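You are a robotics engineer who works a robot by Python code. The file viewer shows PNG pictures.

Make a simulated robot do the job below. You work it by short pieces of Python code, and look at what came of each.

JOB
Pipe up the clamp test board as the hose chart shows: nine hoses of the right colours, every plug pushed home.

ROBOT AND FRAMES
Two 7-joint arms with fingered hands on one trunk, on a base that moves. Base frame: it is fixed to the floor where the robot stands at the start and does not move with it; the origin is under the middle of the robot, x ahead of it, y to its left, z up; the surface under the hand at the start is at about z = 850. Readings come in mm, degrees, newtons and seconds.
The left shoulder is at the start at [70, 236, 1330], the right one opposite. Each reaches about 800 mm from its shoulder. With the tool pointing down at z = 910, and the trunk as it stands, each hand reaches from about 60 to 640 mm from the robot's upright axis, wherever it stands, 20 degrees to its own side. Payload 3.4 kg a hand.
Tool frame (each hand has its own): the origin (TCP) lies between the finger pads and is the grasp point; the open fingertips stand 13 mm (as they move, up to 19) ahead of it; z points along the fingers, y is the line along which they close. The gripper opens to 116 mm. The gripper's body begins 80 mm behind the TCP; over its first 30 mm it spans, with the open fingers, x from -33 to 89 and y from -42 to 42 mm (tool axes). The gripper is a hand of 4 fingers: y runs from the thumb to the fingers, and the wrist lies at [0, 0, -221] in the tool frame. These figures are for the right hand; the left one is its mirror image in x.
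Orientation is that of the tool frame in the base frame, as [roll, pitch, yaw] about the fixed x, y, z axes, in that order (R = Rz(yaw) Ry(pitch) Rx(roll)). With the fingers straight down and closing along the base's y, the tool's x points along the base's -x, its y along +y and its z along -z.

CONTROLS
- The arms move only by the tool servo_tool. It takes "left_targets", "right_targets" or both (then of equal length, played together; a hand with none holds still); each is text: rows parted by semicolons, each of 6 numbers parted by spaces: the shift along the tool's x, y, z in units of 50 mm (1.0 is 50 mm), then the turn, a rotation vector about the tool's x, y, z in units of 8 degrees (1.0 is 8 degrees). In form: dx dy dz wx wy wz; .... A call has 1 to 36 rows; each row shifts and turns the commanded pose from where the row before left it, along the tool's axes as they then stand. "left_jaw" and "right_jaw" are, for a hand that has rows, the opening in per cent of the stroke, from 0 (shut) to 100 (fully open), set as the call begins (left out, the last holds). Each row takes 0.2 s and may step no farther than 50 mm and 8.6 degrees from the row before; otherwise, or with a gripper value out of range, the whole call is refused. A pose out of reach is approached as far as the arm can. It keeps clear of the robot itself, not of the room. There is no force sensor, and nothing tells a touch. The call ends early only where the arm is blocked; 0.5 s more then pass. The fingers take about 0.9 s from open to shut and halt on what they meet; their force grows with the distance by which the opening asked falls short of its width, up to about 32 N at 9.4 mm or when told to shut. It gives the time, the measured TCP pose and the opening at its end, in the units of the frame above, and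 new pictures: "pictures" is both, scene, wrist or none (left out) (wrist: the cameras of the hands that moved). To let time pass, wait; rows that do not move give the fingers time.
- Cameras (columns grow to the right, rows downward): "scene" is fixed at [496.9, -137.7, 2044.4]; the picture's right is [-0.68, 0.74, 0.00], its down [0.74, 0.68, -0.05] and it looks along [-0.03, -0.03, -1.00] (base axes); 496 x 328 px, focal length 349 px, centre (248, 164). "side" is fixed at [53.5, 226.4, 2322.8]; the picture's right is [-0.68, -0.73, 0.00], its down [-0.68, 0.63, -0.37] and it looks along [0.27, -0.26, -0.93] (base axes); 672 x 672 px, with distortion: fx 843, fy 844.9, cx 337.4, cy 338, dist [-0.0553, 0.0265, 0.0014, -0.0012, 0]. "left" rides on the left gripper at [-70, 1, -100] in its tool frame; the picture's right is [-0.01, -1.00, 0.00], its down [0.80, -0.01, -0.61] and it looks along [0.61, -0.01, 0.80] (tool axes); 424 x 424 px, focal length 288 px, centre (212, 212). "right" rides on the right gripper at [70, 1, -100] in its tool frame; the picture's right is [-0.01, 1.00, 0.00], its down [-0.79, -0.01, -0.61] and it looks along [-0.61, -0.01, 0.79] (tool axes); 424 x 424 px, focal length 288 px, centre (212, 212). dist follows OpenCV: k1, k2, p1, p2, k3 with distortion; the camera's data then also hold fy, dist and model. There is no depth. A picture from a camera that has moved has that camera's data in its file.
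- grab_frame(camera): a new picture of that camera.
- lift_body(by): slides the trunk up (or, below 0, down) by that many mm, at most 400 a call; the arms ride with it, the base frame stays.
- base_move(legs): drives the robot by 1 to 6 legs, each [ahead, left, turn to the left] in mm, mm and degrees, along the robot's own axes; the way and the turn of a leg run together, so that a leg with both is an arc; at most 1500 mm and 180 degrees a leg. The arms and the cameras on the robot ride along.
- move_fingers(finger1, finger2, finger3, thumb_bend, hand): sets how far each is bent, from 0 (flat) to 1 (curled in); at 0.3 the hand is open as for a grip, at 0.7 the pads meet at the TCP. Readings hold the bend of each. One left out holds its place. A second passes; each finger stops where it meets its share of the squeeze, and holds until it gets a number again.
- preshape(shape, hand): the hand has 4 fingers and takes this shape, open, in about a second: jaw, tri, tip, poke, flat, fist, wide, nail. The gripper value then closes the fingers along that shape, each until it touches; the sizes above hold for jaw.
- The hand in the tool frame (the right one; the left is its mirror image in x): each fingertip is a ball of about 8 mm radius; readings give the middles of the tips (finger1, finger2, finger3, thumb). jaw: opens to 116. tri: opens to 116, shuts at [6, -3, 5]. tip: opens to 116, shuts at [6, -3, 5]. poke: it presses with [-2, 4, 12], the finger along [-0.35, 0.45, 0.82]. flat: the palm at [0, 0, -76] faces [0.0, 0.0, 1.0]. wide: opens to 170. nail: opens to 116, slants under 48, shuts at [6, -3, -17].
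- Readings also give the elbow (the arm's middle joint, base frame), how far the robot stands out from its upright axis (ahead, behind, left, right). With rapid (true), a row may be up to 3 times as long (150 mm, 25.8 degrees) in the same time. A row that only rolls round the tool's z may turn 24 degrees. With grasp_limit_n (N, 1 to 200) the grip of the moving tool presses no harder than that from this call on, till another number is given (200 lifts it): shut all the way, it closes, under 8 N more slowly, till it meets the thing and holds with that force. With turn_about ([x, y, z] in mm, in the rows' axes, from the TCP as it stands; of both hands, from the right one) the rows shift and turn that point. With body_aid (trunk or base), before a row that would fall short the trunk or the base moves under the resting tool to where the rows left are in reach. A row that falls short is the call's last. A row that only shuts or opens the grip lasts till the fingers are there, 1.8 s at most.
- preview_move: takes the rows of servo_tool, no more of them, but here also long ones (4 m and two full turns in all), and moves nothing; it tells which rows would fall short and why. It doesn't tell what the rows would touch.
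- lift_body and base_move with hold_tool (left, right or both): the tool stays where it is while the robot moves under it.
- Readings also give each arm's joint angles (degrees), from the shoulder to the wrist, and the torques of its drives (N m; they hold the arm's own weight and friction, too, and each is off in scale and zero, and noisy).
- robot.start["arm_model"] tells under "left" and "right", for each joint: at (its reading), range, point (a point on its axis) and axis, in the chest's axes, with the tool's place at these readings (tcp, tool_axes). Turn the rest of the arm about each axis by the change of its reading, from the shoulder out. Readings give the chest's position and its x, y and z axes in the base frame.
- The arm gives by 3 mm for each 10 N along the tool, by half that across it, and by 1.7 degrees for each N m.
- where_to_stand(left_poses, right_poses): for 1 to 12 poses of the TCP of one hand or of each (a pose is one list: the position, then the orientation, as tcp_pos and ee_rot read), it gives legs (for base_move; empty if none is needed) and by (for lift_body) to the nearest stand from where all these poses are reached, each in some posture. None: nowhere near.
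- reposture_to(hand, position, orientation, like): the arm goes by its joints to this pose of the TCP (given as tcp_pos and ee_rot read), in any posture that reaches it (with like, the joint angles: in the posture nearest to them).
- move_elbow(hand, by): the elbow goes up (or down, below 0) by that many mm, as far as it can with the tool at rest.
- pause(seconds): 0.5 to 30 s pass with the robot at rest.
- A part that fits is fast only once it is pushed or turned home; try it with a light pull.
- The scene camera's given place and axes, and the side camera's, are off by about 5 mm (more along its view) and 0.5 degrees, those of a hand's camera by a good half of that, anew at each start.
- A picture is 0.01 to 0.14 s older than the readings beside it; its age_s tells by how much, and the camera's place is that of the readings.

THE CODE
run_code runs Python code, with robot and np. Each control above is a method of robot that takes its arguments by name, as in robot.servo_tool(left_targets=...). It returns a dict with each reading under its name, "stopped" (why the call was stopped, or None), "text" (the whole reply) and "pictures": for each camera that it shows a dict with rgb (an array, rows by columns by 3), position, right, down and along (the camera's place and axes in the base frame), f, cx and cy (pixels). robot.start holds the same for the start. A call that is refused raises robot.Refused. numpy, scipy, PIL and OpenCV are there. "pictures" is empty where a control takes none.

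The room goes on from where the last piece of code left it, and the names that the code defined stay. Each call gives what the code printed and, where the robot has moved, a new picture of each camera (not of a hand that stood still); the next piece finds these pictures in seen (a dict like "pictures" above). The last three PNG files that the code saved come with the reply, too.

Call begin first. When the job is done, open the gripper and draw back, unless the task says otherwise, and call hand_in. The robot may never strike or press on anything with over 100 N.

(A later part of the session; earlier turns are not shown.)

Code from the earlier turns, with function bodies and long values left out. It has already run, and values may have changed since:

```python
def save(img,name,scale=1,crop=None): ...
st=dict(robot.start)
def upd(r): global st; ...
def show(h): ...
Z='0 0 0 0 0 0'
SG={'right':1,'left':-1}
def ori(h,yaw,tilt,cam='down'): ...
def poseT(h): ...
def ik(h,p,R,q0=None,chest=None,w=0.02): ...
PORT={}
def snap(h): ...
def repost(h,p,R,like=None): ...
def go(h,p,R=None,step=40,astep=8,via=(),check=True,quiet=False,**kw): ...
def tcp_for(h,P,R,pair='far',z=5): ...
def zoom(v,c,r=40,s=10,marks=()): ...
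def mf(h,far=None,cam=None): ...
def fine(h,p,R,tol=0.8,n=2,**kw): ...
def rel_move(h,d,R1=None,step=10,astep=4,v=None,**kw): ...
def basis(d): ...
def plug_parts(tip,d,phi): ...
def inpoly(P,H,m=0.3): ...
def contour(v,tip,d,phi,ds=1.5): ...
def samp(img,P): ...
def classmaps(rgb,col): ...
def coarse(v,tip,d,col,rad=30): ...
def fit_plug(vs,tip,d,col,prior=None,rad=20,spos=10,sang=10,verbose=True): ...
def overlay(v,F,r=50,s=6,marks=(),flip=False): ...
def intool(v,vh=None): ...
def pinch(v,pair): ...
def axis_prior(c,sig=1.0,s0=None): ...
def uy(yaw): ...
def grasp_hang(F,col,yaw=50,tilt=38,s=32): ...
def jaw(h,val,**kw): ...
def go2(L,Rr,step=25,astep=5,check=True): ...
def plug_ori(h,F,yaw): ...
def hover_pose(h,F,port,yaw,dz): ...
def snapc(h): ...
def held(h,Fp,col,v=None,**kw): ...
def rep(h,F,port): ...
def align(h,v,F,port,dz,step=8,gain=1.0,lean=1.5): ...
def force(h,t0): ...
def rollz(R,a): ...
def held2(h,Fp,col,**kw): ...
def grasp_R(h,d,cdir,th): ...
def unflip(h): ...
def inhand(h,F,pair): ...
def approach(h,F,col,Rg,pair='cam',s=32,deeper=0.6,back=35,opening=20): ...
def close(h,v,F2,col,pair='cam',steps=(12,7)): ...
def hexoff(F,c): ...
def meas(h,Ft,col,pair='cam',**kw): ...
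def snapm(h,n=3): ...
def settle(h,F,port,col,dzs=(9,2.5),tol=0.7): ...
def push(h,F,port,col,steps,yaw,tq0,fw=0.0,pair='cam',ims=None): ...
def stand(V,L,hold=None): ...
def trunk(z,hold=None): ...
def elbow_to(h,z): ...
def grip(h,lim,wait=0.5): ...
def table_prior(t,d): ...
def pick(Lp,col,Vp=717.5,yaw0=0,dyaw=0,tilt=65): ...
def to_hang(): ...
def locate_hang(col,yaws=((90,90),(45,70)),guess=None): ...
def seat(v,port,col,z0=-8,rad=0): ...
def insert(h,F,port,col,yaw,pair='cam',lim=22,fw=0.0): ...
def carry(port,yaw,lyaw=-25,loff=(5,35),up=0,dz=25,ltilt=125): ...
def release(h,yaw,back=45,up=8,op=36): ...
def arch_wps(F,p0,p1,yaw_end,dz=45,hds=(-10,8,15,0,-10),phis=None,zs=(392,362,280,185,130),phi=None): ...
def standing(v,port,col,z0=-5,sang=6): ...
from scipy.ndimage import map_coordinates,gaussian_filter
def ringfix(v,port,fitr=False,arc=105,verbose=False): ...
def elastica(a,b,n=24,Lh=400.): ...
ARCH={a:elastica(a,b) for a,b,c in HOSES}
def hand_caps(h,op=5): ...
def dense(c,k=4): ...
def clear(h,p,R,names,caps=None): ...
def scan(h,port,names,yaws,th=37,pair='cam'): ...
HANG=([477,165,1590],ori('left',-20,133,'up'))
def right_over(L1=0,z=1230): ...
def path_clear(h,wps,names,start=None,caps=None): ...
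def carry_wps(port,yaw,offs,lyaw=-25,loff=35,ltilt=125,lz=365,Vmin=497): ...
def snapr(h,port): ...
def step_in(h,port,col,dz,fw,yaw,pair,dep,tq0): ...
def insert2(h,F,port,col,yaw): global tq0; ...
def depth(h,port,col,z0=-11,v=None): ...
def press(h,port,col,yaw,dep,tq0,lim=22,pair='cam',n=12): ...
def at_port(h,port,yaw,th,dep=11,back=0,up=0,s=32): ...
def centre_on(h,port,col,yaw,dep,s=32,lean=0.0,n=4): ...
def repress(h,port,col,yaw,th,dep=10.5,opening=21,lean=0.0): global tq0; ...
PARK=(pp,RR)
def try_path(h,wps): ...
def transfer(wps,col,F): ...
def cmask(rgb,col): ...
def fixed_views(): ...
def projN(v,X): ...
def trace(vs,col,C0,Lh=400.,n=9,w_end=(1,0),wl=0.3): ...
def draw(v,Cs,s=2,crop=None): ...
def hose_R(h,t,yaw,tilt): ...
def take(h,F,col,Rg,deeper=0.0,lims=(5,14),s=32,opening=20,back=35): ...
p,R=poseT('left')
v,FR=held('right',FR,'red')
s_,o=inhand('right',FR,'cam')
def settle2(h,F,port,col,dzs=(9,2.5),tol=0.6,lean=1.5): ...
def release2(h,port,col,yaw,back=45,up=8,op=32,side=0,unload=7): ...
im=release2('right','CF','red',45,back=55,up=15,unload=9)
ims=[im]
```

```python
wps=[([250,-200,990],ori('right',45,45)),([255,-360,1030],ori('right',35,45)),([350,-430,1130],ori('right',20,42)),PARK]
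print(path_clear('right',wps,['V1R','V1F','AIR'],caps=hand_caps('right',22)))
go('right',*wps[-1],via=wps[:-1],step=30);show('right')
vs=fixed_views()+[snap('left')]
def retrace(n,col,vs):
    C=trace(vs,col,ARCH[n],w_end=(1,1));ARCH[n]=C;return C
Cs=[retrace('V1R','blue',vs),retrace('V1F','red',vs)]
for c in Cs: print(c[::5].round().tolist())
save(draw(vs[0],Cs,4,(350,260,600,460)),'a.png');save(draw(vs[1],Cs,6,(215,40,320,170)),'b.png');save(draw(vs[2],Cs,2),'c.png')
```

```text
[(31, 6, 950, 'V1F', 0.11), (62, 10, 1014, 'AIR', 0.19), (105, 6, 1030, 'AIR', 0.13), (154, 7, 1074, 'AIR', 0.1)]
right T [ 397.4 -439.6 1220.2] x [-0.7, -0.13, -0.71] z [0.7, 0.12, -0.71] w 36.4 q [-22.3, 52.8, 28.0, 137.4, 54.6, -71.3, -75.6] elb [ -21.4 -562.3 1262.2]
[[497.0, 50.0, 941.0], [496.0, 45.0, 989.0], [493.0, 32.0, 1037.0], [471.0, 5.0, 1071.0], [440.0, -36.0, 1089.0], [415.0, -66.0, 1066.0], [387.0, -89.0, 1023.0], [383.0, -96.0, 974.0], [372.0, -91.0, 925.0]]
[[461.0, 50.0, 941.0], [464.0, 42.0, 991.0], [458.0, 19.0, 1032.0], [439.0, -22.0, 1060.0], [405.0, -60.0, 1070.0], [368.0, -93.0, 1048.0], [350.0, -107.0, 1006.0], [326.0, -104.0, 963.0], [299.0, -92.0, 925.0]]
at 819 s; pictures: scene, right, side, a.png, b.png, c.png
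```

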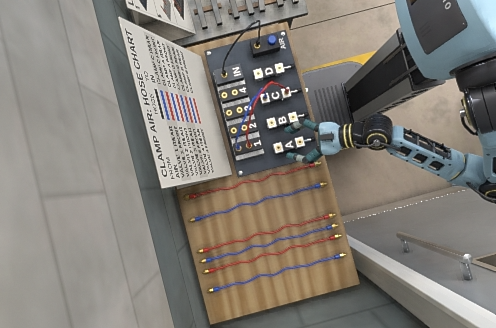

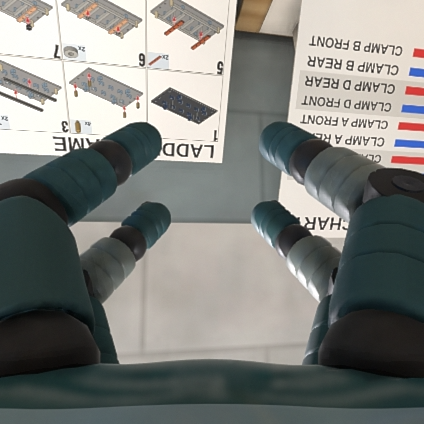

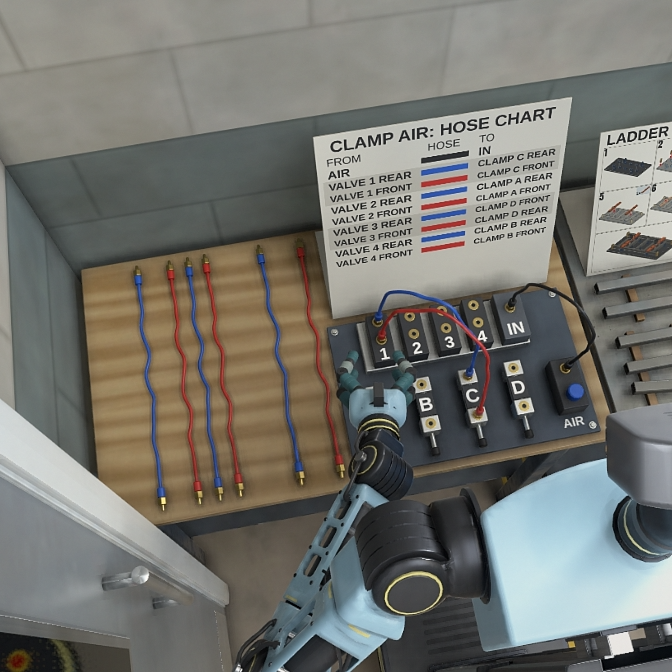

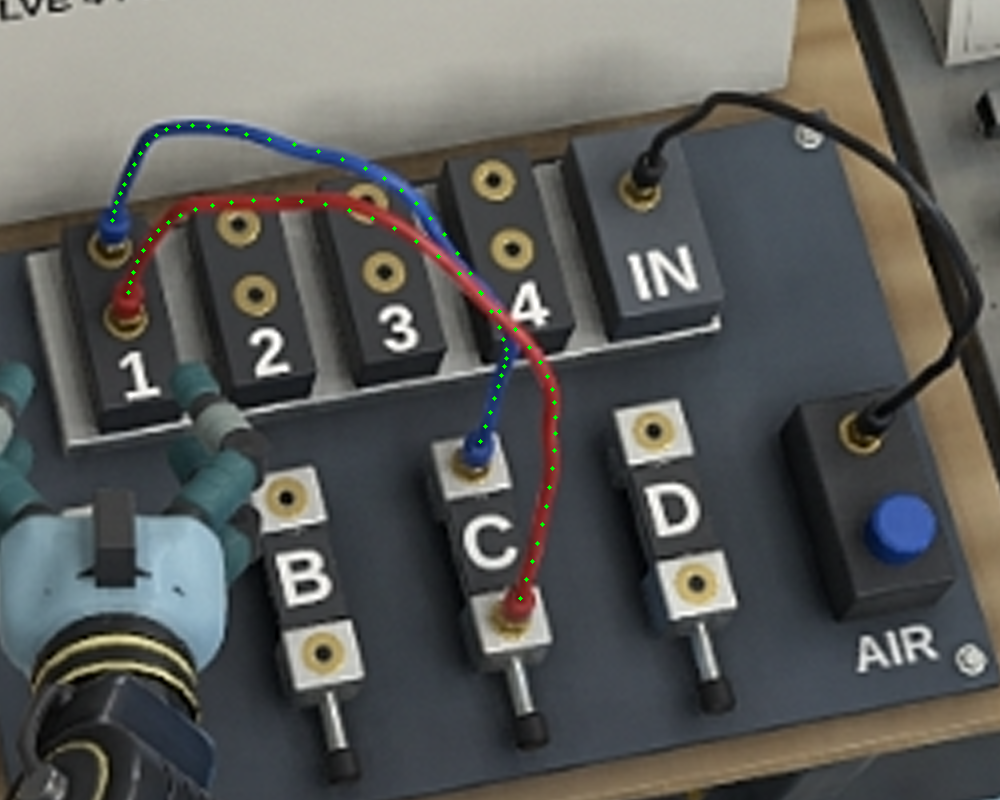

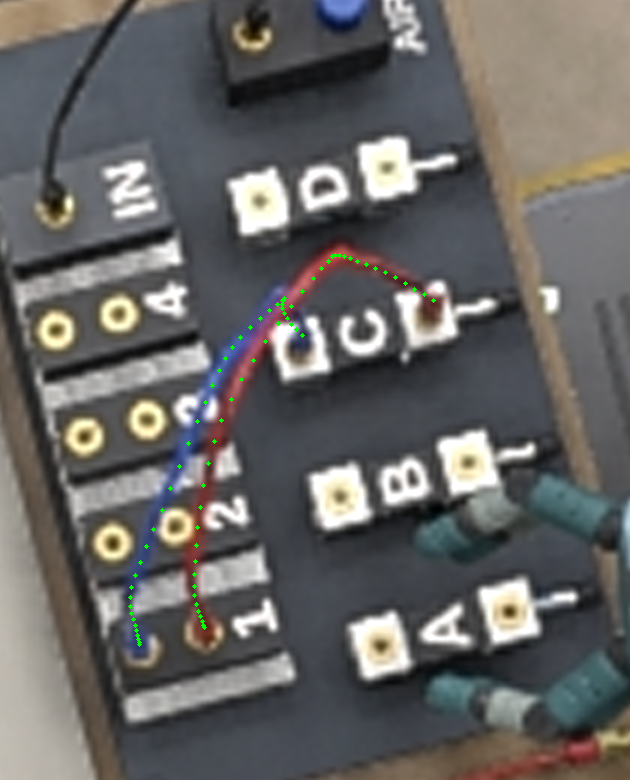

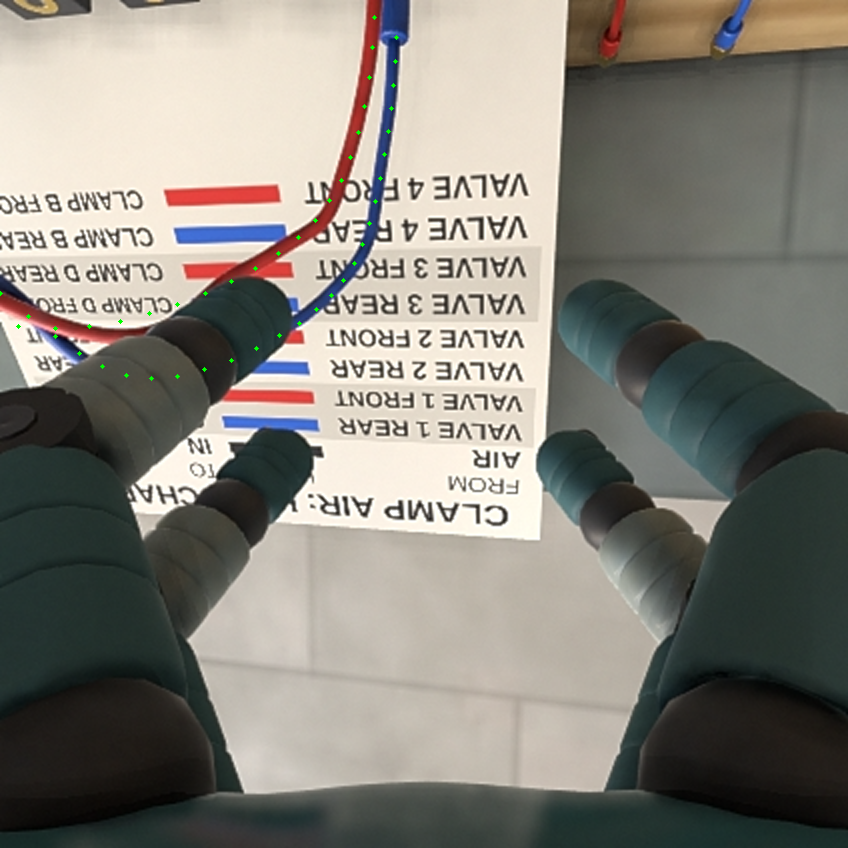

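```python
def hose_load(h,p,R,names,caps=None):
    "largest rough force (N) that the hand would put on a standing hose, and the least gap to the chart"
    caps=caps or hand_caps(h);worst=(0.,'',0,0);mind=99
    for n in names:
        c=dense(ARCH[n],3);s=np.r_[0,np.cumsum(np.linalg.norm(np.diff(c,axis=0),axis=1))];l=np.maximum(np.minimum(s,s[-1]-s),8);rad=np.full(len(c),3.)
        ex=np.array([e-[0,0,k] for e in (c[0],c[-1]) for k in (2,10,20)]);c=np.vstack([c,ex]);l=np.r_[l,[8]*6];rad=np.r_[rad,[7]*6];X=(c-p)@R
        for i,(a,b,r) in enumerate(caps):
            t=np.clip((X-a)@(b-a)/((b-a)@(b-a)),0,1);d=np.linalg.norm(X-a-t[:,None]*(b-a),axis=1)-r-rad;mind=min(mind,d.min())
            f=np.maximum(2-d,0)*(6000/l**3+0.01);k=f.argmax()
            if f[k]>worst[0]: worst=(f[k],n,i,int(c[k,2]))
    ch=min(min((540+0.39*(w[2]-860)-w[0])*0.93-r for w in (p+R@a,p+R@b)) for a,b,r in caps)
    return worst,mind,ch
def scan2(h,port,names,yaws=range(-40,121,10),ths=(37,45,55)):
    print(port,h,names)
    for th in ths:
        row=[]
        for y in yaws:
            R=ori(h,y,th);p=tcp_for(h,PORT[port]+[0,0,20],R,'cam',4)
            w1,m1,ch=hose_load(h,p,R,names);w2,m2,_=hose_load(h,p,R,names,[(a*[1,1.0,1]+[0,np.sign(a[1])*4*(i<6)+np.sign(a[1])*8*(6<=i<12),0]*(1 if i<12 else np.zeros(3)),b+[0,np.sign(b[1])*3*(i<12),0],r) for i,(a,b,r) in enumerate(hand_caps(h))])
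            row.append('%d:%.1f/%.1f(%d)%s'%(y,w1[0],w2[0],m1,'C' if ch<5 else ''))
        print('  th',th,' '.join(row))
base=['AIR','V1R','V1F']
scan2('right','V2R',base);scan2('right','V2F',base);scan2('right','V2F',base+['V2R']);scan2('right','V2R',base+['V2F'])
b2=base+['V2R','V2F']
scan2('right','V3F',b2);scan2('right','V3R',b2);scan2('right','V3R',b2+['V3F']);scan2('right','V3F',b2+['V3R'])
b3=b2+['V3R','V3F']
scan2('right','V4F',b3);scan2('right','V4R',b3);scan2('right','V4R',b3+['V4F']);scan2('right','V4F',b3+['V4R'])
```

```text
70:135.7/151.9(-13) 80:89.2/116.6(-12) 90:36.6/63.4(-8) 100:1.0/12.1(-5) 110:0.9/2.8(-3) 120:1.0/2.5(-1)C
  th 55 -40:71.1/74.0(-15) -30:20.2/41.7(-21) -20:10.8/12.1(-38) -10:14.0/31.5(-10) 0:0.1/11.3(-1) 10:0.1/0.2(-2) 20:0.2/0.2(-15) 30:0.5/0.5(-39) 40:55.6/21.7(-34) 50:121.0/90.4(-13) 60:172.9/154.7(-12) 70:145.1/165.7(-11) 80:80.1/106.8(-21) 90:23.9/50.3(-8) 100:0.4/2.3(0) 110:0.1/1.5(1) 120:0.0/0.3(3)C
V3F right ['AIR', 'V1R', 'V1F', 'V2R', 'V2F']
  th 37 -40:1.9/2.2(-20) -30:3.3/6.3(-20) -20:0.4/2.3(-23) -10:0.4/0.4(-30) 0:0.5/0.5(-39) 10:0.5/0.5(-40) 20:0.4/0.4(-30) 30:0.3/0.3(-19) 40:0.2/0.2(-10) 50:0.0/0.0(-1) 60:0.0/0.0(6) 70:0.0/0.0(4) 80:0.1/0.1(-2) 90:0.1/0.1(-3) 100:0.2/0.2(0) 110:0.0/0.0(2) 120:0.0/0.0(17)
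  th 45 -40:12.5/13.6(-19) -30:8.1/17.3(-4) -20:0.2/0.9(-9) -10:0.3/0.3(-17) 0:0.4/0.4(-27) 10:0.5/0.5(-41) 20:0.5/0.5(-32) 30:0.4/0.4(-23) 40:0.3/0.3(-12) 50:0.0/0.1(0) 60:0.0/0.0(-1) 70:0.3/0.3(-21) 80:0.4/0.4(-32) 90:2.4/2.4(-30) 100:5.4/5.4(-18) 110:1.3/1.3(-3) 120:0.0/0.0(11)
  th 55 -40:61.3/64.8(-28) -30:16.8/34.7(-2) -20:0.0/0.3(0) -10:0.4/0.5(-13) 0:0.6/0.6(-26) 10:0.5/0.5(-32) 20:0.5/0.5(-39) 30:0.7/0.7(-25) 40:0.5/0.5(-14) 50:0.2/0.4(-2) 60:0.2/0.2(-15) 70:0.3/0.3(-28) 80:0.2/0.2(-19) 90:106.8/106.8(-33) 100:159.8/159.8(-36) 110:73.0/73.0(-16) 120:0.0/0.0(3)
V3R right ['AIR', 'V1R', 'V1F', 'V2R', 'V2F']
  th 37 -40:2.2/2.5(-42) -30:3.1/6.1(-43) -20:0.5/2.0(-43) -10:0.5/0.5(-40) 0:0.5/0.5(-39) 10:0.4/0.4(-27) 20:0.4/0.4(-14) 30:0.0/0.0(-1) 40:0.0/0.0(11) 50:0.0/0.0(20) 60:0.0/0.0(9) 70:0.0/0.0(1) 80:0.3/0.3(-1) 90:0.2/0.2(-1) 100:0.0/0.0(10) 110:0.0/0.0(18) 120:0.0/0.0(20)
  th 45 -40:12.3/13.7(-34) -30:6.7/16.0(-23) -20:0.9/1.2(-23) -10:0.4/1.8(-29) 0:0.5/1.7(-42) 10:1.4/1.4(-34) 20:1.2/1.2(-18) 30:0.1/0.1(-3) 40:0.0/0.0(11) 50:0.0/0.0(5) 60:0.2/0.2(-16) 70:0.3/0.3(-27) 80:5.8/5.8(-23) 90:4.8/4.8(-10) 100:0.0/0.0(5) 110:0.0/0.0(21) 120:0.0/0.0(24)C
  th 55 -40:58.7/63.2(-41) -30:15.0/31.3(-15) -20:9.1/11.5(-7) -10:10.2/22.2(-12) 0:5.4/8.1(-29) 10:29.3/29.3(-43) 20:11.6/11.6(-24) 30:0.1/0.1(-5) 40:0.0/0.0(11) 50:0.1/0.1(-2) 60:0.3/0.3(-23) 70:33.5/33.5(-24) 80:164.9/164.9(-44) 90:142.2/142.2(-24) 100:0.1/0.1(-4) 110:0.0/0.0(14) 120:0.0/0.0(28)C
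V3R right ['AIR', 'V1R', 'V1F', 'V2R', 'V2F', 'V3F']
  th 37 -40:2.2/2.5(-42) -30:3.1/6.1(-43) -20:0.5/2.0(-43) -10:0.5/0.5(-40) 0:0.5/0.5(-39) 10:0.4/0.4(-27) 20:0.4/0.4(-24) 30:0.5/0.5(-38) 40:0.4/0.4(-35) 50:52.9/34.7(-17) 60:109.7/92.7(-10) 70:137.0/148.5(-11) 80:89.5/118.6(-11) 90:45.9/73.3(-9) 100:1.2/23.2(-10) 110:1.6/2.7(-9) 120:2.2/4.3(-7)
  th 45 -40:30.0/13.7(-34) -30:6.7/16.0(-23) -20:0.9/1.2(-23) -10:0.4/1.8(-29) 0:0.5/1.7(-42) 10:1.4/1.4(-34) 20:1.2/1.2(-18) 30:0.3/0.3(-28) 40:23.5/0.5(-39) 50:84.0/62.0(-17) 60:141.1/120.7(-16) 70:133.7/151.2(-27) 80:87.4/116.1(-23) 90:36.6/63.5(-10) 100:1.2/12.7(-7) 110:1.3/3.0(-4) 120:1.4/2.5(-3)C
  th 55 -40:63.5/63.2(-41) -30:15.0/31.3(-15) -20:9.1/11.5(-7) -10:10.2/22.2(-12) 0:5.4/8.1(-29) 10:29.3/29.3(-43) 20:11.6/11.6(-24) 30:0.3/0.3(-19) 40:56.5/22.7(-44) 50:121.3/90.9(-17) 60:172.0/155.1(-23) 70:143.0/164.8(-24) 80:164.9/164.9(-44) 90:142.2/142.2(-24) 100:0.7/2.9(-4) 110:0.3/1.7(0) 120:0.0/0.6(2)C
V3F right ['AIR', 'V1R', 'V1F', 'V2R', 'V2F', 'V3R']
  th 37 -40:5.1/21.4(-20) -30:14.0/57.5(-20) -20:35.7/69.0(-23) -10:61.3/32.2(-30) 0:43.4/0.5(-39) 10:61.5/28.8(-40) 20:38.4/67.8(-30) 30:14.4/59.8(-30) 40:5.1/21.9(-43) 50:3.4/6.5(-31) 60:2.4/4.2(-20) 70:1.6/2.5(-12) 80:1.0/18.0(-7) 90:41.5/68.4(-3) 100:86.6/115.7(-5) 110:135.7/147.2(-9) 120:115.2/99.4(-8)
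  th 45 -40:12.5/13.6(-19) -30:8.1/24.9(-4) -20:12.4/23.7(-9) -10:18.5/8.2(-17) 0:11.5/0.4(-27) 10:18.5/7.6(-41) 20:12.8/23.4(-32) 30:3.2/25.2(-31) 40:1.7/11.9(-38) 50:1.4/4.0(-21) 60:1.7/2.8(-6) 70:1.5/3.0(-21) 80:1.4/7.5(-32) 90:31.5/58.0(-30) 100:83.0/111.4(-18) 110:132.2/151.8(-9) 120:145.3/127.6(-10)
  th 55 -40:61.3/64.8(-28) -30:16.8/34.7(-2) -20:0.7/2.4(0) -10:0.9/0.5(-13) 0:0.6/0.6(-26) 10:0.9/0.5(-32) 20:0.6/2.5(-39) 30:0.7/4.4(-32) 40:0.5/2.9(-33) 50:0.2/1.4(-10) 60:0.4/1.1(-15) 70:0.8/2.1(-28) 80:1.1/2.6(-19) 90:106.8/106.8(-33) 100:159.8/159.8(-36) 110:137.8/159.9(-16) 120:176.0/162.5(-13)
V4F right ['AIR', 'V1R', 'V1F', 'V2R', 'V2F', 'V3R', 'V3F']
  th 37 -40:2.0/2.4(-34) -30:2.8/5.9(-29) -20:0.3/1.7(-23) -10:0.4/0.4(-31) 0:0.5/0.5(-43) 10:0.4/0.4(-33) 20:0.7/0.7(-42) 30:0.8/0.8(-33) 40:0.3/0.3(-18) 50:0.2/1.1(-15) 60:0.4/0.6(-31) 70:0.5/0.5(-42) 80:0.5/0.5(-38) 90:0.6/0.6(-40) 100:0.6/0.6(-41) 110:0.5/0.5(-31) 120:0.5/0.5(-22)
  th 45 -40:12.0/13.6(-40) -30:6.4/15.7(-41) -20:0.5/0.5(-37) -10:0.3/0.3(-24) 0:0.4/0.4(-32) 10:0.5/0.5(-40) 20:1.2/1.2(-36) 30:1.4/1.4(-37) 40:0.4/0.4(-20) 50:0.9/5.2(-26) 60:1.8/2.9(-41) 70:1.4/1.6(-24) 80:0.9/0.7(-18) 90:0.9/0.9(-26) 100:0.6/0.6(-32) 110:0.5/0.5(-28) 120:0.8/0.8(-23)
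  th 55 -40:58.7/63.6(-24) -30:14.4/30.7(-32) -20:0.5/0.5(-36) -10:0.6/0.6(-36) 0:0.4/0.4(-20) 10:0.5/0.5(-40) 20:5.7/5.7(-31) 30:8.4/8.4(-39) 40:0.4/0.4(-22) 50:6.5/22.7(-35) 60:19.9/28.4(-27) 70:11.7/9.9(-11) 80:3.3/2.0(-15) 90:1.1/1.1(-25) 100:1.0/1.0(-15) 110:0.7/0.7(-13) 120:1.2/1.2(-24)
V4R right ['AIR', 'V1R', 'V1F', 'V2R', 'V2F', 'V3R', 'V3F']
  th 37 -40:2.1/2.1(-36) -30:3.8/6.5(-36) -20:1.1/2.9(-39) -10:0.5/0.5(-42) 0:0.4/0.4(-36) 10:0.5/0.5(-40) 20:0.3/1.4(-25) 30:0.4/0.7(-10) 40:0.4/0.5(-14) 50:0.4/0.4(-30) 60:0.5/0.5(-42) 70:0.6/0.6(-40) 80:0.5/0.5(-31) 90:0.5/0.5(-21) 100:0.5/0.5(-16) 110:0.4/0.5(-7) 120:0.4/0.6(-3)
  th 45 -40:12.8/13.2(-42) -30:9.2/18.0(-38) -20:1.2/1.6(-28) -10:1.1/2.0(-29) 0:0.5/1.6(-42) 10:0.4/0.4(-35) 20:1.5/5.9(-35) 30:2.1/3.2(-16) 40:1.5/1.6(-21) 50:0.9/0.7(-43) 60:0.9/0.9(-26) 70:0.6/0.6(-34) 80:0.6/0.6(-30) 90:0.8/0.8(-23) 100:0.7/0.7(-18) 110:1.3/1.2(-12) 120:1.9/2.6(-5)C
  th 55 -40:61.7/64.1(-23) -30:18.4/37.0(-33) -20:18.0/18.0(-39) -10:13.8/22.4(-33) 0:0.3/7.5(-28) 10:0.5/0.5(-38) 20:8.7/25.7(-43) 30:21.6/29.5(-21) 40:12.3/10.0(-28) 50:3.2/1.8(-31) 60:1.1/1.1(-25) 70:0.9/0.9(-14) 80:0.7/0.7(-13) 90:1.1/1.1(-24) 100:1.7/0.9(-17) 110:8.1/6.6(-13) 120:20.9/25.8(-7)C
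V4R right ['AIR', 'V1R', 'V1F', 'V2R', 'V2F', 'V3R', 'V3F', 'V4F']
  th 37 -40:2.4/2.1(-36) -30:3.8/6.5(-36) -20:1.1/2.9(-42) -10:0.5/0.5(-42) 0:0.4/0.4(-36) 10:0.5/0.5(-40) 20:0.4/1.4(-25) 30:0.4/0.7(-13) 40:0.4/0.5(-14) 50:51.9/34.0(-30) 60:108.1/91.7(-42) 70:135.0/150.6(-40) 80:90.9/118.7(-31) 90:45.9/73.2(-21) 100:1.0/22.7(-16) 110:1.3/2.6(-7) 120:1.8/4.3(-5)
  th 45 -40:31.5/13.2(-42) -30:9.2/18.0(-38) -20:1.2/1.6(-33) -10:1.1/2.0(-29) 0:0.5/1.6(-42) 10:0.5/0.5(-35) 20:1.5/5.9(-35) 30:2.1/3.2(-16) 40:22.3/1.6(-21) 50:83.2/61.4(-43) 60:141.0/120.0(-26) 70:135.1/151.4(-34) 80:88.7/116.3(-30) 90:36.5/63.3(-23) 100:0.9/12.1(-18) 110:1.3/2.8(-12) 120:1.9/2.6(-5)C
  th 55 -40:65.3/64.1(-23) -30:18.4/37.0(-42) -20:18.0/18.0(-39) -10:13.8/22.4(-33) 0:0.3/7.5(-28) 10:0.5/0.5(-38) 20:8.7/25.7(-43) 30:21.6/29.5(-21) 40:55.5/21.7(-28) 50:120.8/90.3(-31) 60:172.4/154.5(-25) 70:144.7/165.4(-14) 80:79.8/106.8(-13) 90:23.9/50.3(-24) 100:1.7/2.2(-17) 110:8.1/6.6(-13) 120:20.9/25.8(-7)C
V4F right ['AIR', 'V1R', 'V1F', 'V2R', 'V2F', 'V3R', 'V3F', 'V4R']
  th 37 -40:4.0/18.9(-34) -30:11.2/53.7(-29) -20:30.9/67.1(-23) -10:57.5/32.3(-31) 0:41.7/0.5(-43) 10:58.0/24.6(-33) 20:37.0/64.5(-42) 30:13.3/58.8(-33) 40:4.5/21.5(-18) 50:2.9/6.2(-15) 60:2.2/4.4(-31) 70:1.6/2.9(-42) 80:1.2/15.5(-38) 90:38.7/65.7(-40) 100:83.7/112.7(-41) 110:130.3/151.5(-31) 120:116.1/98.8(-22)
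  th 45 -40:12.0/13.6(-40) -30:6.4/22.4(-41) -20:9.6/22.3(-37) -10:16.2/7.8(-24) 0:10.1/0.4(-32) 10:16.1/4.9(-40) 20:11.3/20.8(-36) 30:2.5/23.6(-37) 40:1.0/11.1(-20) 50:0.9/5.2(-26) 60:1.8/2.9(-41) 70:1.4/3.0(-24) 80:1.2/5.1(-18) 90:28.9/55.5(-26) 100:80.2/108.6(-32) 110:129.7/149.1(-28) 120:149.5/127.1(-23)
  th 55 -40:58.7/63.6(-24) -30:14.4/30.7(-32) -20:0.5/1.8(-36) -10:0.6/0.6(-36) 0:0.4/0.4(-20) 10:0.5/0.5(-40) 20:5.7/5.7(-31) 30:8.4/8.4(-39) 40:0.4/2.3(-22) 50:6.5/22.7(-35) 60:19.9/28.4(-27) 70:11.7/9.9(-11) 80:3.3/2.3(-15) 90:16.2/42.7(-25) 100:71.2/98.2(-15) 110:135.4/157.1(-13) 120:174.3/162.7(-24)
at 819 s; pictures: none, as the robot has not moved
```

```python
def hand_caps(h,op=5,oc=12):
    C=[]
    for x in (19,-19):
        o=oc if x>0 else op
        for s in (1,-1):
            P=[(x,s*o,4),(x,s*(o*0.85+10.5),-9),(x,s*(o*0.55+31.5),-36),(x,s*33,-80)]
            for (p,q),r in zip(zip(P[:-1],P[1:]),(8.3,9.5,11)): C.append((p,q,r))
    for x in (-10,10):
        for y in (-19,19): C.append(((x,y,-95),(x,y,-110),24))
    C+=[((72,-6,-108),(72,6,-108),16),((30,0,-125),(70,0,-112),10),((0,0,-130),(0,0,-225),38)]
    return [(np.array(p,float)*[SG[h],1,1],np.array(q,float)*[SG[h],1,1],r) for p,q,r in C]
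def scan2(h,port,names,yaws=range(30,121,10),ths=(37,45,55)):
    print(port,h,names[3:])
    for th in ths:
        row=[]
        for y in yaws:
            R=ori(h,y,th);p=tcp_for(h,PORT[port]+[0,0,20],R,'cam',4)
            w1,m1,ch=hose_load(h,p,R,names);w2,m2,_=hose_load(h,p,R,names,hand_caps(h,13,16))
            row.append('%d:%.1f/%.1f(%d)%s'%(y,min(w1[0],9),min(w2[0],9),m1,'C' if ch<5 else ''))
        print('  th',th,' '.join(row))
scan2('right','V2R',base);scan2('right','V2F',base);scan2('right','V2F',base+['V2R']);scan2('right','V2R',base+['V2F'])
scan2('right','AR',base,range(-20,71,10),(45,));scan2('left','AR',base,range(-70,21,10),(45,))
scan2('right','BR',b2,range(-30,71,10),(37,50));scan2('right','BF',b2+['V4R'],range(-30,71,10),(45,))
scan2('right','DR',b2,range(-30,71,10),(45,));scan2('right','DF',b2+['V3F'],range(-30,71,10),(45,));scan2('right','DR',b2+['V3R'],range(-30,111,10),(37,45,))
```

```text
V2R right []
  th 37 30:0.4/0.4(-36) 40:0.4/0.4(-29) 50:0.2/0.2(-14) 60:0.0/0.0(0) 70:0.0/0.0(13) 80:0.0/0.0(17) 90:0.0/0.0(17) 100:0.0/0.0(17) 110:0.0/0.0(18) 120:0.0/0.0(19)
  th 45 30:0.5/0.5(-39) 40:0.4/0.4(-31) 50:0.2/0.2(-13) 60:0.0/0.0(4) 70:0.0/0.0(20) 80:0.0/0.0(20) 90:0.0/0.0(21) 100:0.0/0.0(20) 110:0.0/0.0(20) 120:0.0/0.0(22)
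  th 55 30:0.4/0.4(-35) 40:0.4/0.4(-30) 50:0.2/0.2(-9) 60:0.0/0.0(11) 70:0.0/0.0(-1) 80:0.2/0.2(-17) 90:0.1/0.1(-4) 100:0.0/0.0(20) 110:0.0/0.0(25) 120:0.0/0.0(26)C
V2F right []
  th 37 30:0.3/0.3(-25) 40:0.4/0.4(-39) 50:0.5/0.5(-40) 60:0.3/0.3(-26) 70:0.2/0.2(-14) 80:0.1/0.1(-2) 90:0.0/0.0(8) 100:0.0/0.0(14) 110:0.0/0.0(18) 120:0.0/0.0(18)
  th 45 30:0.3/0.3(-20) 40:0.9/0.9(-38) 50:1.3/1.3(-36) 60:0.3/0.3(-21) 70:0.1/0.1(-7) 80:0.0/0.0(6) 90:0.0/0.0(16) 100:0.0/0.0(20) 110:0.0/0.0(20) 120:0.0/0.0(22)
  th 55 30:0.2/0.2(-15) 40:9.0/9.0(-37) 50:9.0/9.0(-34) 60:0.3/0.3(-16) 70:0.0/0.0(1) 80:0.1/0.1(-5) 90:0.3/0.3(-20) 100:0.1/0.1(-6) 110:0.0/0.0(18) 120:0.0/0.0(26)
V2F right ['V2R']
  th 37 30:9.0/9.0(-25) 40:4.8/9.0(-39) 50:2.4/8.4(-40) 60:1.7/4.1(-26) 70:1.4/2.2(-14) 80:1.2/8.4(-13) 90:9.0/9.0(-12) 100:9.0/9.0(-12) 110:9.0/9.0(-12) 120:9.0/9.0(-11)
  th 45 30:2.1/9.0(-20) 40:1.0/9.0(-38) 50:1.3/4.0(-36) 60:0.7/3.0(-21) 70:0.8/2.1(-7) 80:1.0/1.7(-6) 90:9.0/9.0(-11) 100:9.0/9.0(-13) 110:9.0/9.0(-12) 120:9.0/9.0(-10)
  th 55 30:0.2/3.5(-15) 40:9.0/9.0(-37) 50:9.0/9.0(-34) 60:0.3/1.1(-16) 70:0.0/1.2(1) 80:0.4/1.4(-5) 90:4.3/9.0(-20) 100:9.0/9.0(-8) 110:9.0/9.0(-12) 120:9.0/9.0(-10)
V2R right ['V2F']
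  th 37 30:0.4/0.4(-36) 40:9.0/7.3(-29) 50:9.0/9.0(-14) 60:9.0/9.0(-11) 70:9.0/9.0(-8) 80:9.0/9.0(-8) 90:9.0/9.0(-10) 100:1.2/9.0(-11) 110:1.3/2.2(-7) 120:1.6/3.8(-5)
  th 45 30:0.5/0.5(-39) 40:9.0/9.0(-31) 50:9.0/9.0(-13) 60:9.0/9.0(-11) 70:9.0/9.0(-10) 80:9.0/9.0(-10) 90:9.0/9.0(-10) 100:0.9/4.1(-5) 110:0.7/2.0(-2) 120:0.6/2.9(0)
  th 55 30:9.0/5.0(-35) 40:9.0/9.0(-30) 50:9.0/9.0(-10) 60:9.0/9.0(-12) 70:9.0/9.0(-13) 80:9.0/9.0(-17) 90:9.0/9.0(-4) 100:0.3/1.3(0) 110:0.0/1.1(2) 120:0.0/1.0(4)C
AR right []
  th 45 -20:0.0/0.0(54) -10:0.0/0.0(54) 0:0.0/0.0(54) 10:0.0/0.0(55) 20:0.0/0.0(58) 30:0.0/0.0(58) 40:0.0/0.0(58) 50:0.0/0.0(54) 60:0.0/0.0(48) 70:0.0/0.0(26)
AR left []
  th 45 -70:0.0/0.0(58) -60:0.0/0.0(58) -50:0.0/0.0(56) -40:0.0/0.0(54) -30:0.0/0.0(54) -20:0.0/0.0(54) -10:0.0/0.0(54) 0:0.0/0.0(54) 10:0.0/0.0(55) 20:0.0/0.0(58)
BR right ['V2R', 'V2F']
  th 37 -30:0.1/0.1(-4) -20:0.0/0.0(9) -10:0.0/0.0(21) 0:0.0/0.0(31) 10:0.0/0.0(34) 20:0.0/0.0(30) 30:0.0/0.0(28) 40:0.0/0.0(20) 50:0.0/0.0(5) 60:0.7/0.7(-9) 70:0.8/0.8(-15)
  th 50 -30:0.1/0.1(-5) -20:0.0/0.0(9) -10:0.0/0.0(22) 0:0.0/0.0(33) 10:0.0/0.0(33) 20:0.0/0.0(27) 30:0.0/0.0(19) 40:0.0/0.0(5) 50:9.0/9.0(-5) 60:9.0/9.0(-8) 70:0.5/0.5(-21)
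BF right ['V2R', 'V2F', 'V4R']
  th 45 -30:0.0/0.0(22) -20:0.0/0.0(27) -10:0.0/0.0(32) 0:0.0/0.0(34) 10:0.0/0.0(33) 20:0.0/0.0(28) 30:0.0/0.0(25) 40:0.0/0.0(24) 50:0.0/0.0(25) 60:0.0/0.0(24) 70:0.0/0.0(21)
DR right ['V2R', 'V2F']
  th 45 -30:0.1/0.1(-1) -20:0.0/0.0(5) -10:0.0/0.0(14) 0:0.0/0.0(21) 10:0.0/0.0(25) 20:0.0/0.0(28) 30:0.0/0.0(22) 40:0.0/0.0(10) 50:0.1/0.1(-1) 60:0.3/0.3(-11) 70:0.5/0.5(-26)
DF right ['V2R', 'V2F', 'V3F']
  th 45 -30:0.0/0.0(22) -20:0.0/0.0(27) -10:0.0/0.0(31) 0:0.0/0.0(34) 10:0.0/0.0(33) 20:0.0/0.0(34) 30:0.0/0.0(36) 40:0.0/0.0(36) 50:0.0/0.0(35) 60:0.0/0.0(31) 70:0.0/0.0(27)
DR right ['V2R', 'V2F', 'V3R']
  th 37 -30:0.5/0.5(-21) -20:0.5/0.5(-22) -10:0.4/0.4(-22) 0:0.3/0.3(-19) 10:0.6/0.6(-24) 20:0.5/0.5(-19) 30:0.4/0.4(-10) 40:0.2/0.2(-3) 50:0.0/0.0(2) 60:0.1/0.1(-8) 70:0.3/0.3(-21) 80:0.5/0.5(-34) 90:0.4/0.4(-33) 100:0.3/0.3(-22) 110:0.2/0.2(-12)
  th 45 -30:0.9/0.9(-24) -20:0.8/0.8(-24) -10:0.6/0.6(-15) 0:0.4/0.4(-16) 10:0.8/0.8(-25) 20:0.7/0.7(-19) 30:0.9/0.9(-11) 40:0.5/0.6(-2) 50:0.1/0.1(-1) 60:0.3/0.3(-11) 70:0.5/0.5(-26) 80:0.6/0.6(-38) 90:0.4/0.4(-24) 100:0.2/0.2(-9) 110:0.0/0.0(4)
at 819 s; pictures: none, as the robot has not moved
```

```python
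def to_pick_stand():
    stand(-50,-163,'right')
    go('left',[470,165,1165],ori('left',0,50),step=30);elbow_to('left',1190)
    q,e,el=ik('left',[470,165,1165],ori('left',0,70,'up'),q0=[0,15,0,115,15,-40,90]);assert e<1
    repost('left',[470,165,1165],ori('left',0,70,'up'),q)
    stand(10,-45,'right');trunk(1232,'right');show('left');show('right')
go('left',[380,130,1165],ori('left',-5,55),step=20);show('left')
go('right',[420,-460,1130],ori('right',5,45));show('right')
to_pick_stand()
FL,ims=pick(236,'blue');show('left');save(ims[0],'a.png')
```

```text
Traceback (most recent call last):
  File "code138", line 7, in <module>
    go('left',[380,130,1165],ori('left',-5,55),step=20);show('left')
    ~~^^^^^^^^^^^^^^^^^^^^^^^^^^^^^^^^^^^^^^^^^^^^^^^^^
  File "code20", line 11, in go
    if 'would fall short' in t: raise RuntimeError(t.split('\n')[0])
                                ^^^^^^^^^^^^^^^^^^^^^^^^^^^^^^^^^^^^
RuntimeError: left hand would fall short: row 3, 4, 5 (row 3: joint 4 at its end (1 is at the shoulder); short by 14.0 mm and 1.0 degrees; the last pose is in reach with the trunk moved by -300.0 mm; with body_aid the robot looks for a place from which the rows are in reach)
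at 819 s; pictures: scene, side
```

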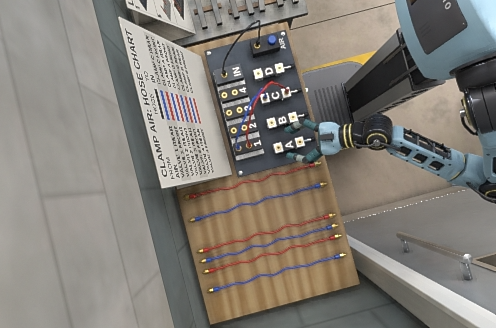

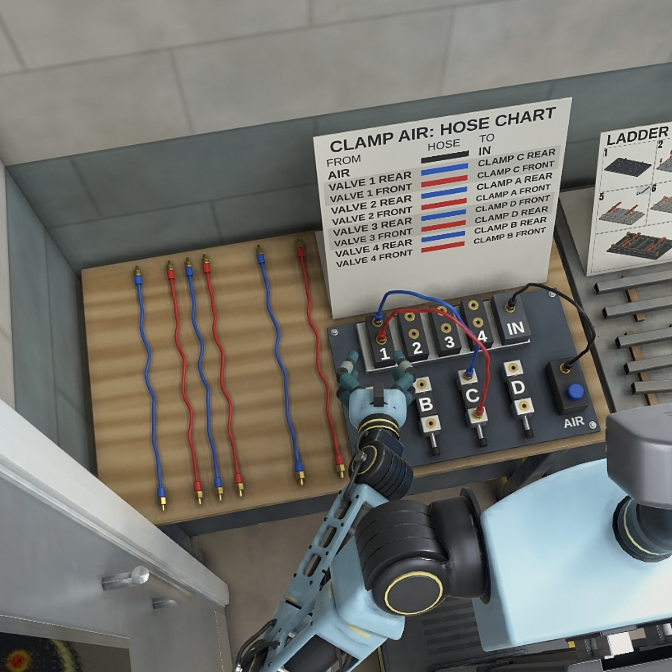

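```python
DONE=['AIR','V1R','V1F']
def to_pick_stand(via=()):
    wps=list(via)+[([480,175,1165],ori('left',0,55))];print(path_clear('left',wps,DONE,caps=hand_caps('left',34,34)))
    go('left',*wps[-1],via=wps[:-1],step=25);elbow_to('left',1190)
    q,e,el=ik('left',[480,175,1165],ori('left',0,70,'up'),q0=[0,15,0,115,15,-40,90]);assert e<1
    repost('left',[480,175,1165],ori('left',0,70,'up'),q)
    go('right',[420,-460,1110],ori('right',5,45))
    stand(10,-45,'right');trunk(1232,'right');show('left');show('right')
to_pick_stand([([400,150,1120],ori('left',-5,58))])
FL,ims=pick(236,'blue');show('left');save(ims[0],'a.png')
```

```text
[(110, 6, 1052, 'V1F', 0.12), (126, 0, 1032, 'V1F', 0.11)]
left T [ 479.9  174.6 1164.2] x [-0.35, 0.0, -0.94] z [0.94, -0.0, -0.35] w 52.1 q [-14.2, 6.7, 5.6, 127.7, 8.4, -44.0, 90.0] elb [ -19.7  169.8 1144.6]
stand [   7.4  -44.9 1414. ]
left T [537.4 231.7 983.1] x [-0.35, 0.0, -0.94] z [0.94, 0.0, -0.35] w 52.1 q [-14.3, 6.8, 5.7, 127.3, 8.7, -43.4, 89.8] elb [ 40.5 228.8 965.1]
right T [ 421.1 -458.1 1112.1] x [-0.7, -0.06, -0.71] z [0.71, 0.06, -0.7] w 36.4 q [-36.1, 54.8, 59.0, 136.3, 72.5, -76.8, -79.7] elb [   4.6 -519.7 1113.8]
  fingers [0.48, 0.63, 0.63, 0.48] [[-19.6, 38.5, 4.9], [18.4, 19.2, 4.6], [18.6, -18.6, 4.7], [-19.7, -40.7, 5.6]]
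plug [720.1 242.9 857.1] 2.5 [1.23]
  err [-0.3  0.  -0.5]
  in hand: s 31.6  beyond pads 2.5  y -0.0  th 26.3  side lean -0.0  width 64.2 sc [1.27]
     hex 5
left T [691.4 243.5 877.7] x [-0.42, -0.02, -0.91] z [0.9, 0.04, -0.42] w 64.2 q [17.3, 4.2, 3.2, 76.2, 5.5, -28.7, 87.5] elb [186.9 213.7 979.9]
at 837 s; pictures: scene, right, left, side, a.png
```

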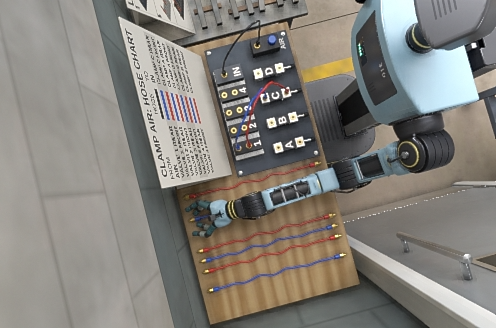

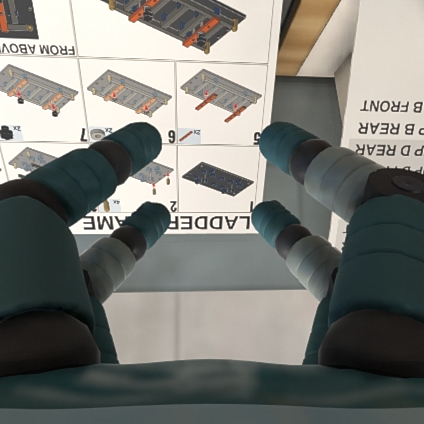

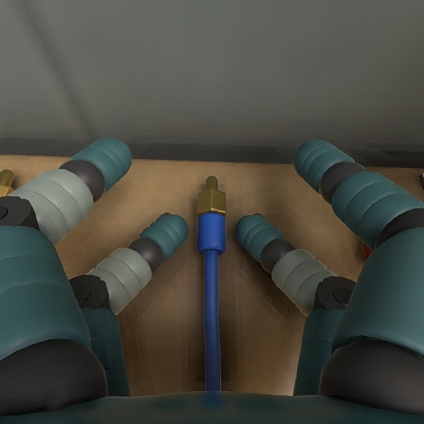

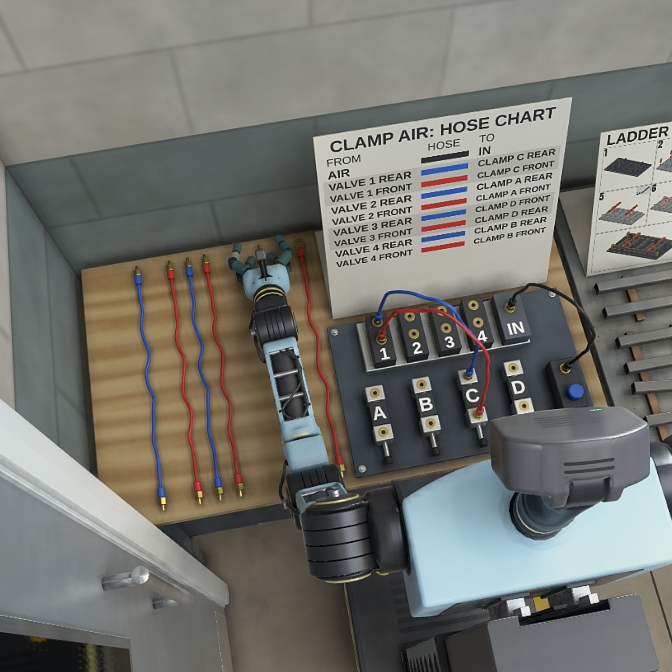

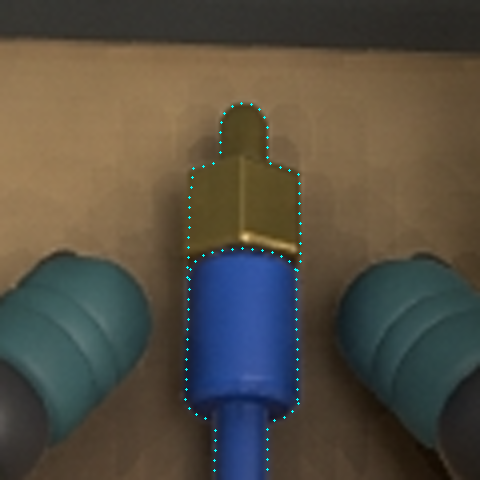

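```python
def waist(w,F,col):
    v=intool(w);f=v['rgb'].astype(float);r,g,b=f[...,0],f[...,1],f[...,2]
    m=((b-g) if col=='blue' else (r-g))/(f.sum(2)+20);out=[];ys=np.arange(-9,9.01,0.1)
    for s in np.arange(27,38,1.):
        px=projN(v,F['tip']-s*F['d']+ys[:,None]*np.array([0,1.,0]));val=map_coordinates(m,[px[:,1]-.5,px[:,0]-.5],order=1);ref=np.median(val[70:111])
        out.append((val>ref*0.5).sum()*0.1)
    return round(min(out),1)
def lift_pick(FL,col,lim=12):
    rel_move('left',[0,0,-2.0],step=2)
    grip('left',5);grip('left',lim,0);w,FL=meas('left',FL,col,'far',sang=1.5);print('  waist',waist(w,FL,col));ims=[overlay(intool(w),FL,60,4)]
    rel_move('left',[-3,0,30],step=8);mf('left',cam=0.48)
    if st['left_bend'][0]>0.54: mf('left',cam=0.48)
    w,FL=meas('left',FL,col,'far');print('  waist',waist(w,FL,col));ims.append(overlay(intool(w),FL,60,4));return FL,ims
FL,ims=lift_pick(FL,'blue');save(np.hstack(ims),'a.png')
```

```text
grip 5 [0.7, 0.65, 0.69, 0.7] [[-19.3, 7.8, 5.2], [18.9, 14.9, 4.7], [18.9, -9.9, 4.4], [-19.2, -3.6, 4.1]]
  grip 12 [0.7, 0.66, 0.69, 0.7] [[-19.2, 7.0, 3.6], [18.8, 14.1, 5.9], [18.9, -9.9, 4.4], [-19.1, -3.5, 4.4]]
  in hand: s 31.1  beyond pads 2.6  y 2.3  th 26.2  side lean 0.2  width 0.1 sc [1.2]
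     hex 14
  waist 10.5
  fingers [0.63, 0.65, 0.68, 0.61] [[-18.8, 16.9, 5.8], [19.6, 14.6, 5.2], [18.5, -10.6, 4.7], [-19.2, -23.1, 6.2]]
  fingers [0.55, 0.65, 0.68, 0.48] [[-18.4, 29.2, 6.2], [19.6, 14.6, 5.2], [18.5, -10.6, 4.7], [-18.3, -40.0, 5.1]]
  in hand: s 30.6  beyond pads 1.0  y 1.9  th 26.6  side lean 0.2  width 53.9 sc [1.23]
     hex -8
  waist 11.0
at 845 s; pictures: scene, left, side, a.png
```

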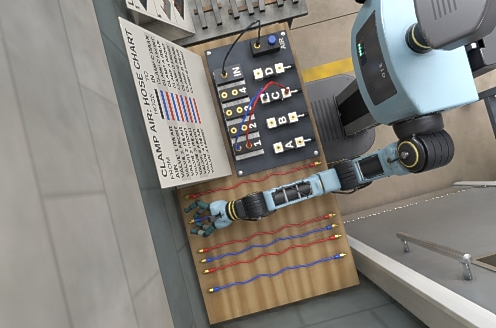

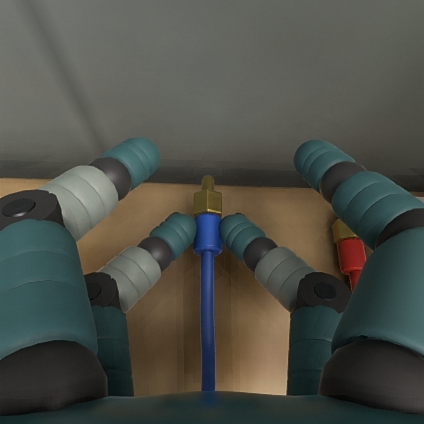

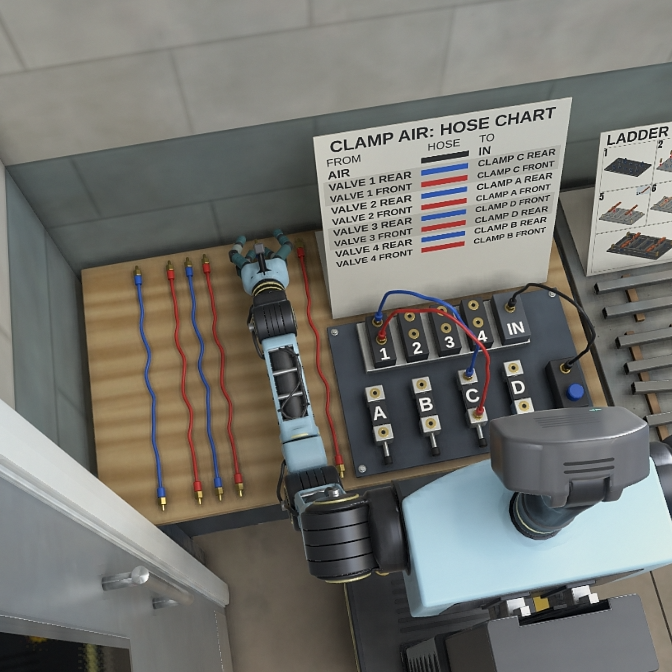

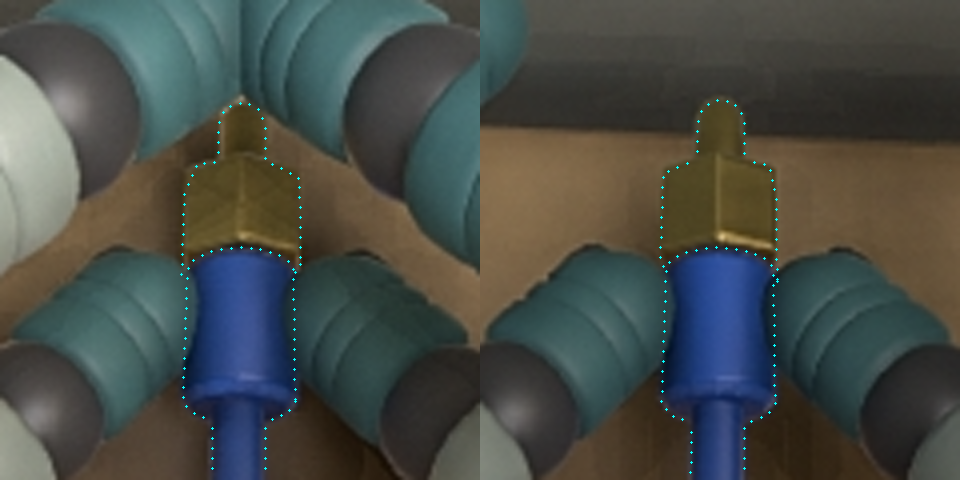

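```python
mf('left',cam=0.48)
def to_hang():
    p,R=poseT('left');L0=p[1]
    go('left',[660,L0,970],ori('left',0,78,'up'),step=15,astep=4)
    trunk(1415,'right')
    wps=[([565,min(L0,330),1270],ori('left',0,105,'up')),([505,min(L0,300),1400],ori('left',-5,125,'up')),HANG]
    go('left',*wps[-1],via=wps[:-1],step=18,astep=5);show('left')
to_hang()
w,FL=meas('left',FL,'blue','far');print('waist',waist(w,FL,'blue'))
go('right',[440,-420,1200],None);show('right')
right_over();elbow_to('right',1300);show('right')
F,vs=locate_hang('blue',yaws=((45,80),(85,80)));show('right')
save(np.hstack([overlay(v,F,55,4,flip=True) for v in vs]),'a.png')
```

```text
fingers [0.49, 0.65, 0.68, 0.48] [[-19.2, 39.1, 5.4], [19.6, 14.6, 5.2], [18.5, -10.6, 4.7], [-18.3, -40.0, 5.1]]
left T [ 474.8  161.9 1588.1] x [0.64, -0.23, -0.73] z [0.69, -0.25, 0.68] w 64.3 q [16.2, 17.4, 2.9, 141.7, 22.0, -21.6, 99.9] elb [ 179.4  273.  1176. ]
  in hand: s 30.3  beyond pads 2.7  y 1.9  th 42.4  side lean 0.4  width 64.3 sc [1.03]
     hex 1
waist 9.2
right T [ 439.8 -421.  1199.5] x [-0.7, -0.06, -0.71] z [0.71, 0.06, -0.7] w 36.4 q [-36.0, 50.3, 37.3, 137.6, 53.0, -64.8, -75.5] elb [  -2.4 -498.4 1272.7]
right T [ 451.7    2.3 1230.5] x [-0.34, -0.71, -0.62] z [0.26, 0.56, -0.79] w 43.7 q [47.6, 21.6, -48.8, 116.4, 55.9, -85.3, -85.3] elb [ 280.8 -362.1 1254.6]
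right T [ 452.8    2.1 1231. ] x [-0.34, -0.71, -0.62] z [0.26, 0.56, -0.79] w 43.7 q [57.7, 28.3, -58.8, 116.6, 62.5, -76.6, -79.8] elb [ 293.6 -388.7 1292.4]
  left at [ 473.8  165.3 1587.2] chest [  10.2  -41.1 1413.5]
  left at [ 473.9  165.  1587.2] chest [   9.7  -43.  1413.8]
hang [ 496.3  161.5 1123.1] [16.9 -0.8 -2.4] [0.025, 0.002, -1.0] [1.14, 1.13]
right T [ 474.7   95.4 1181.4] x [-0.07, -0.78, -0.62] z [0.05, 0.61, -0.79] w 43.7 q [61.4, 10.8, -66.4, 88.4, 71.7, -68.5, -107.9] elb [ 321.3 -306.  1292.6]
at 872 s; pictures: scene, right, left, side, a.png
```

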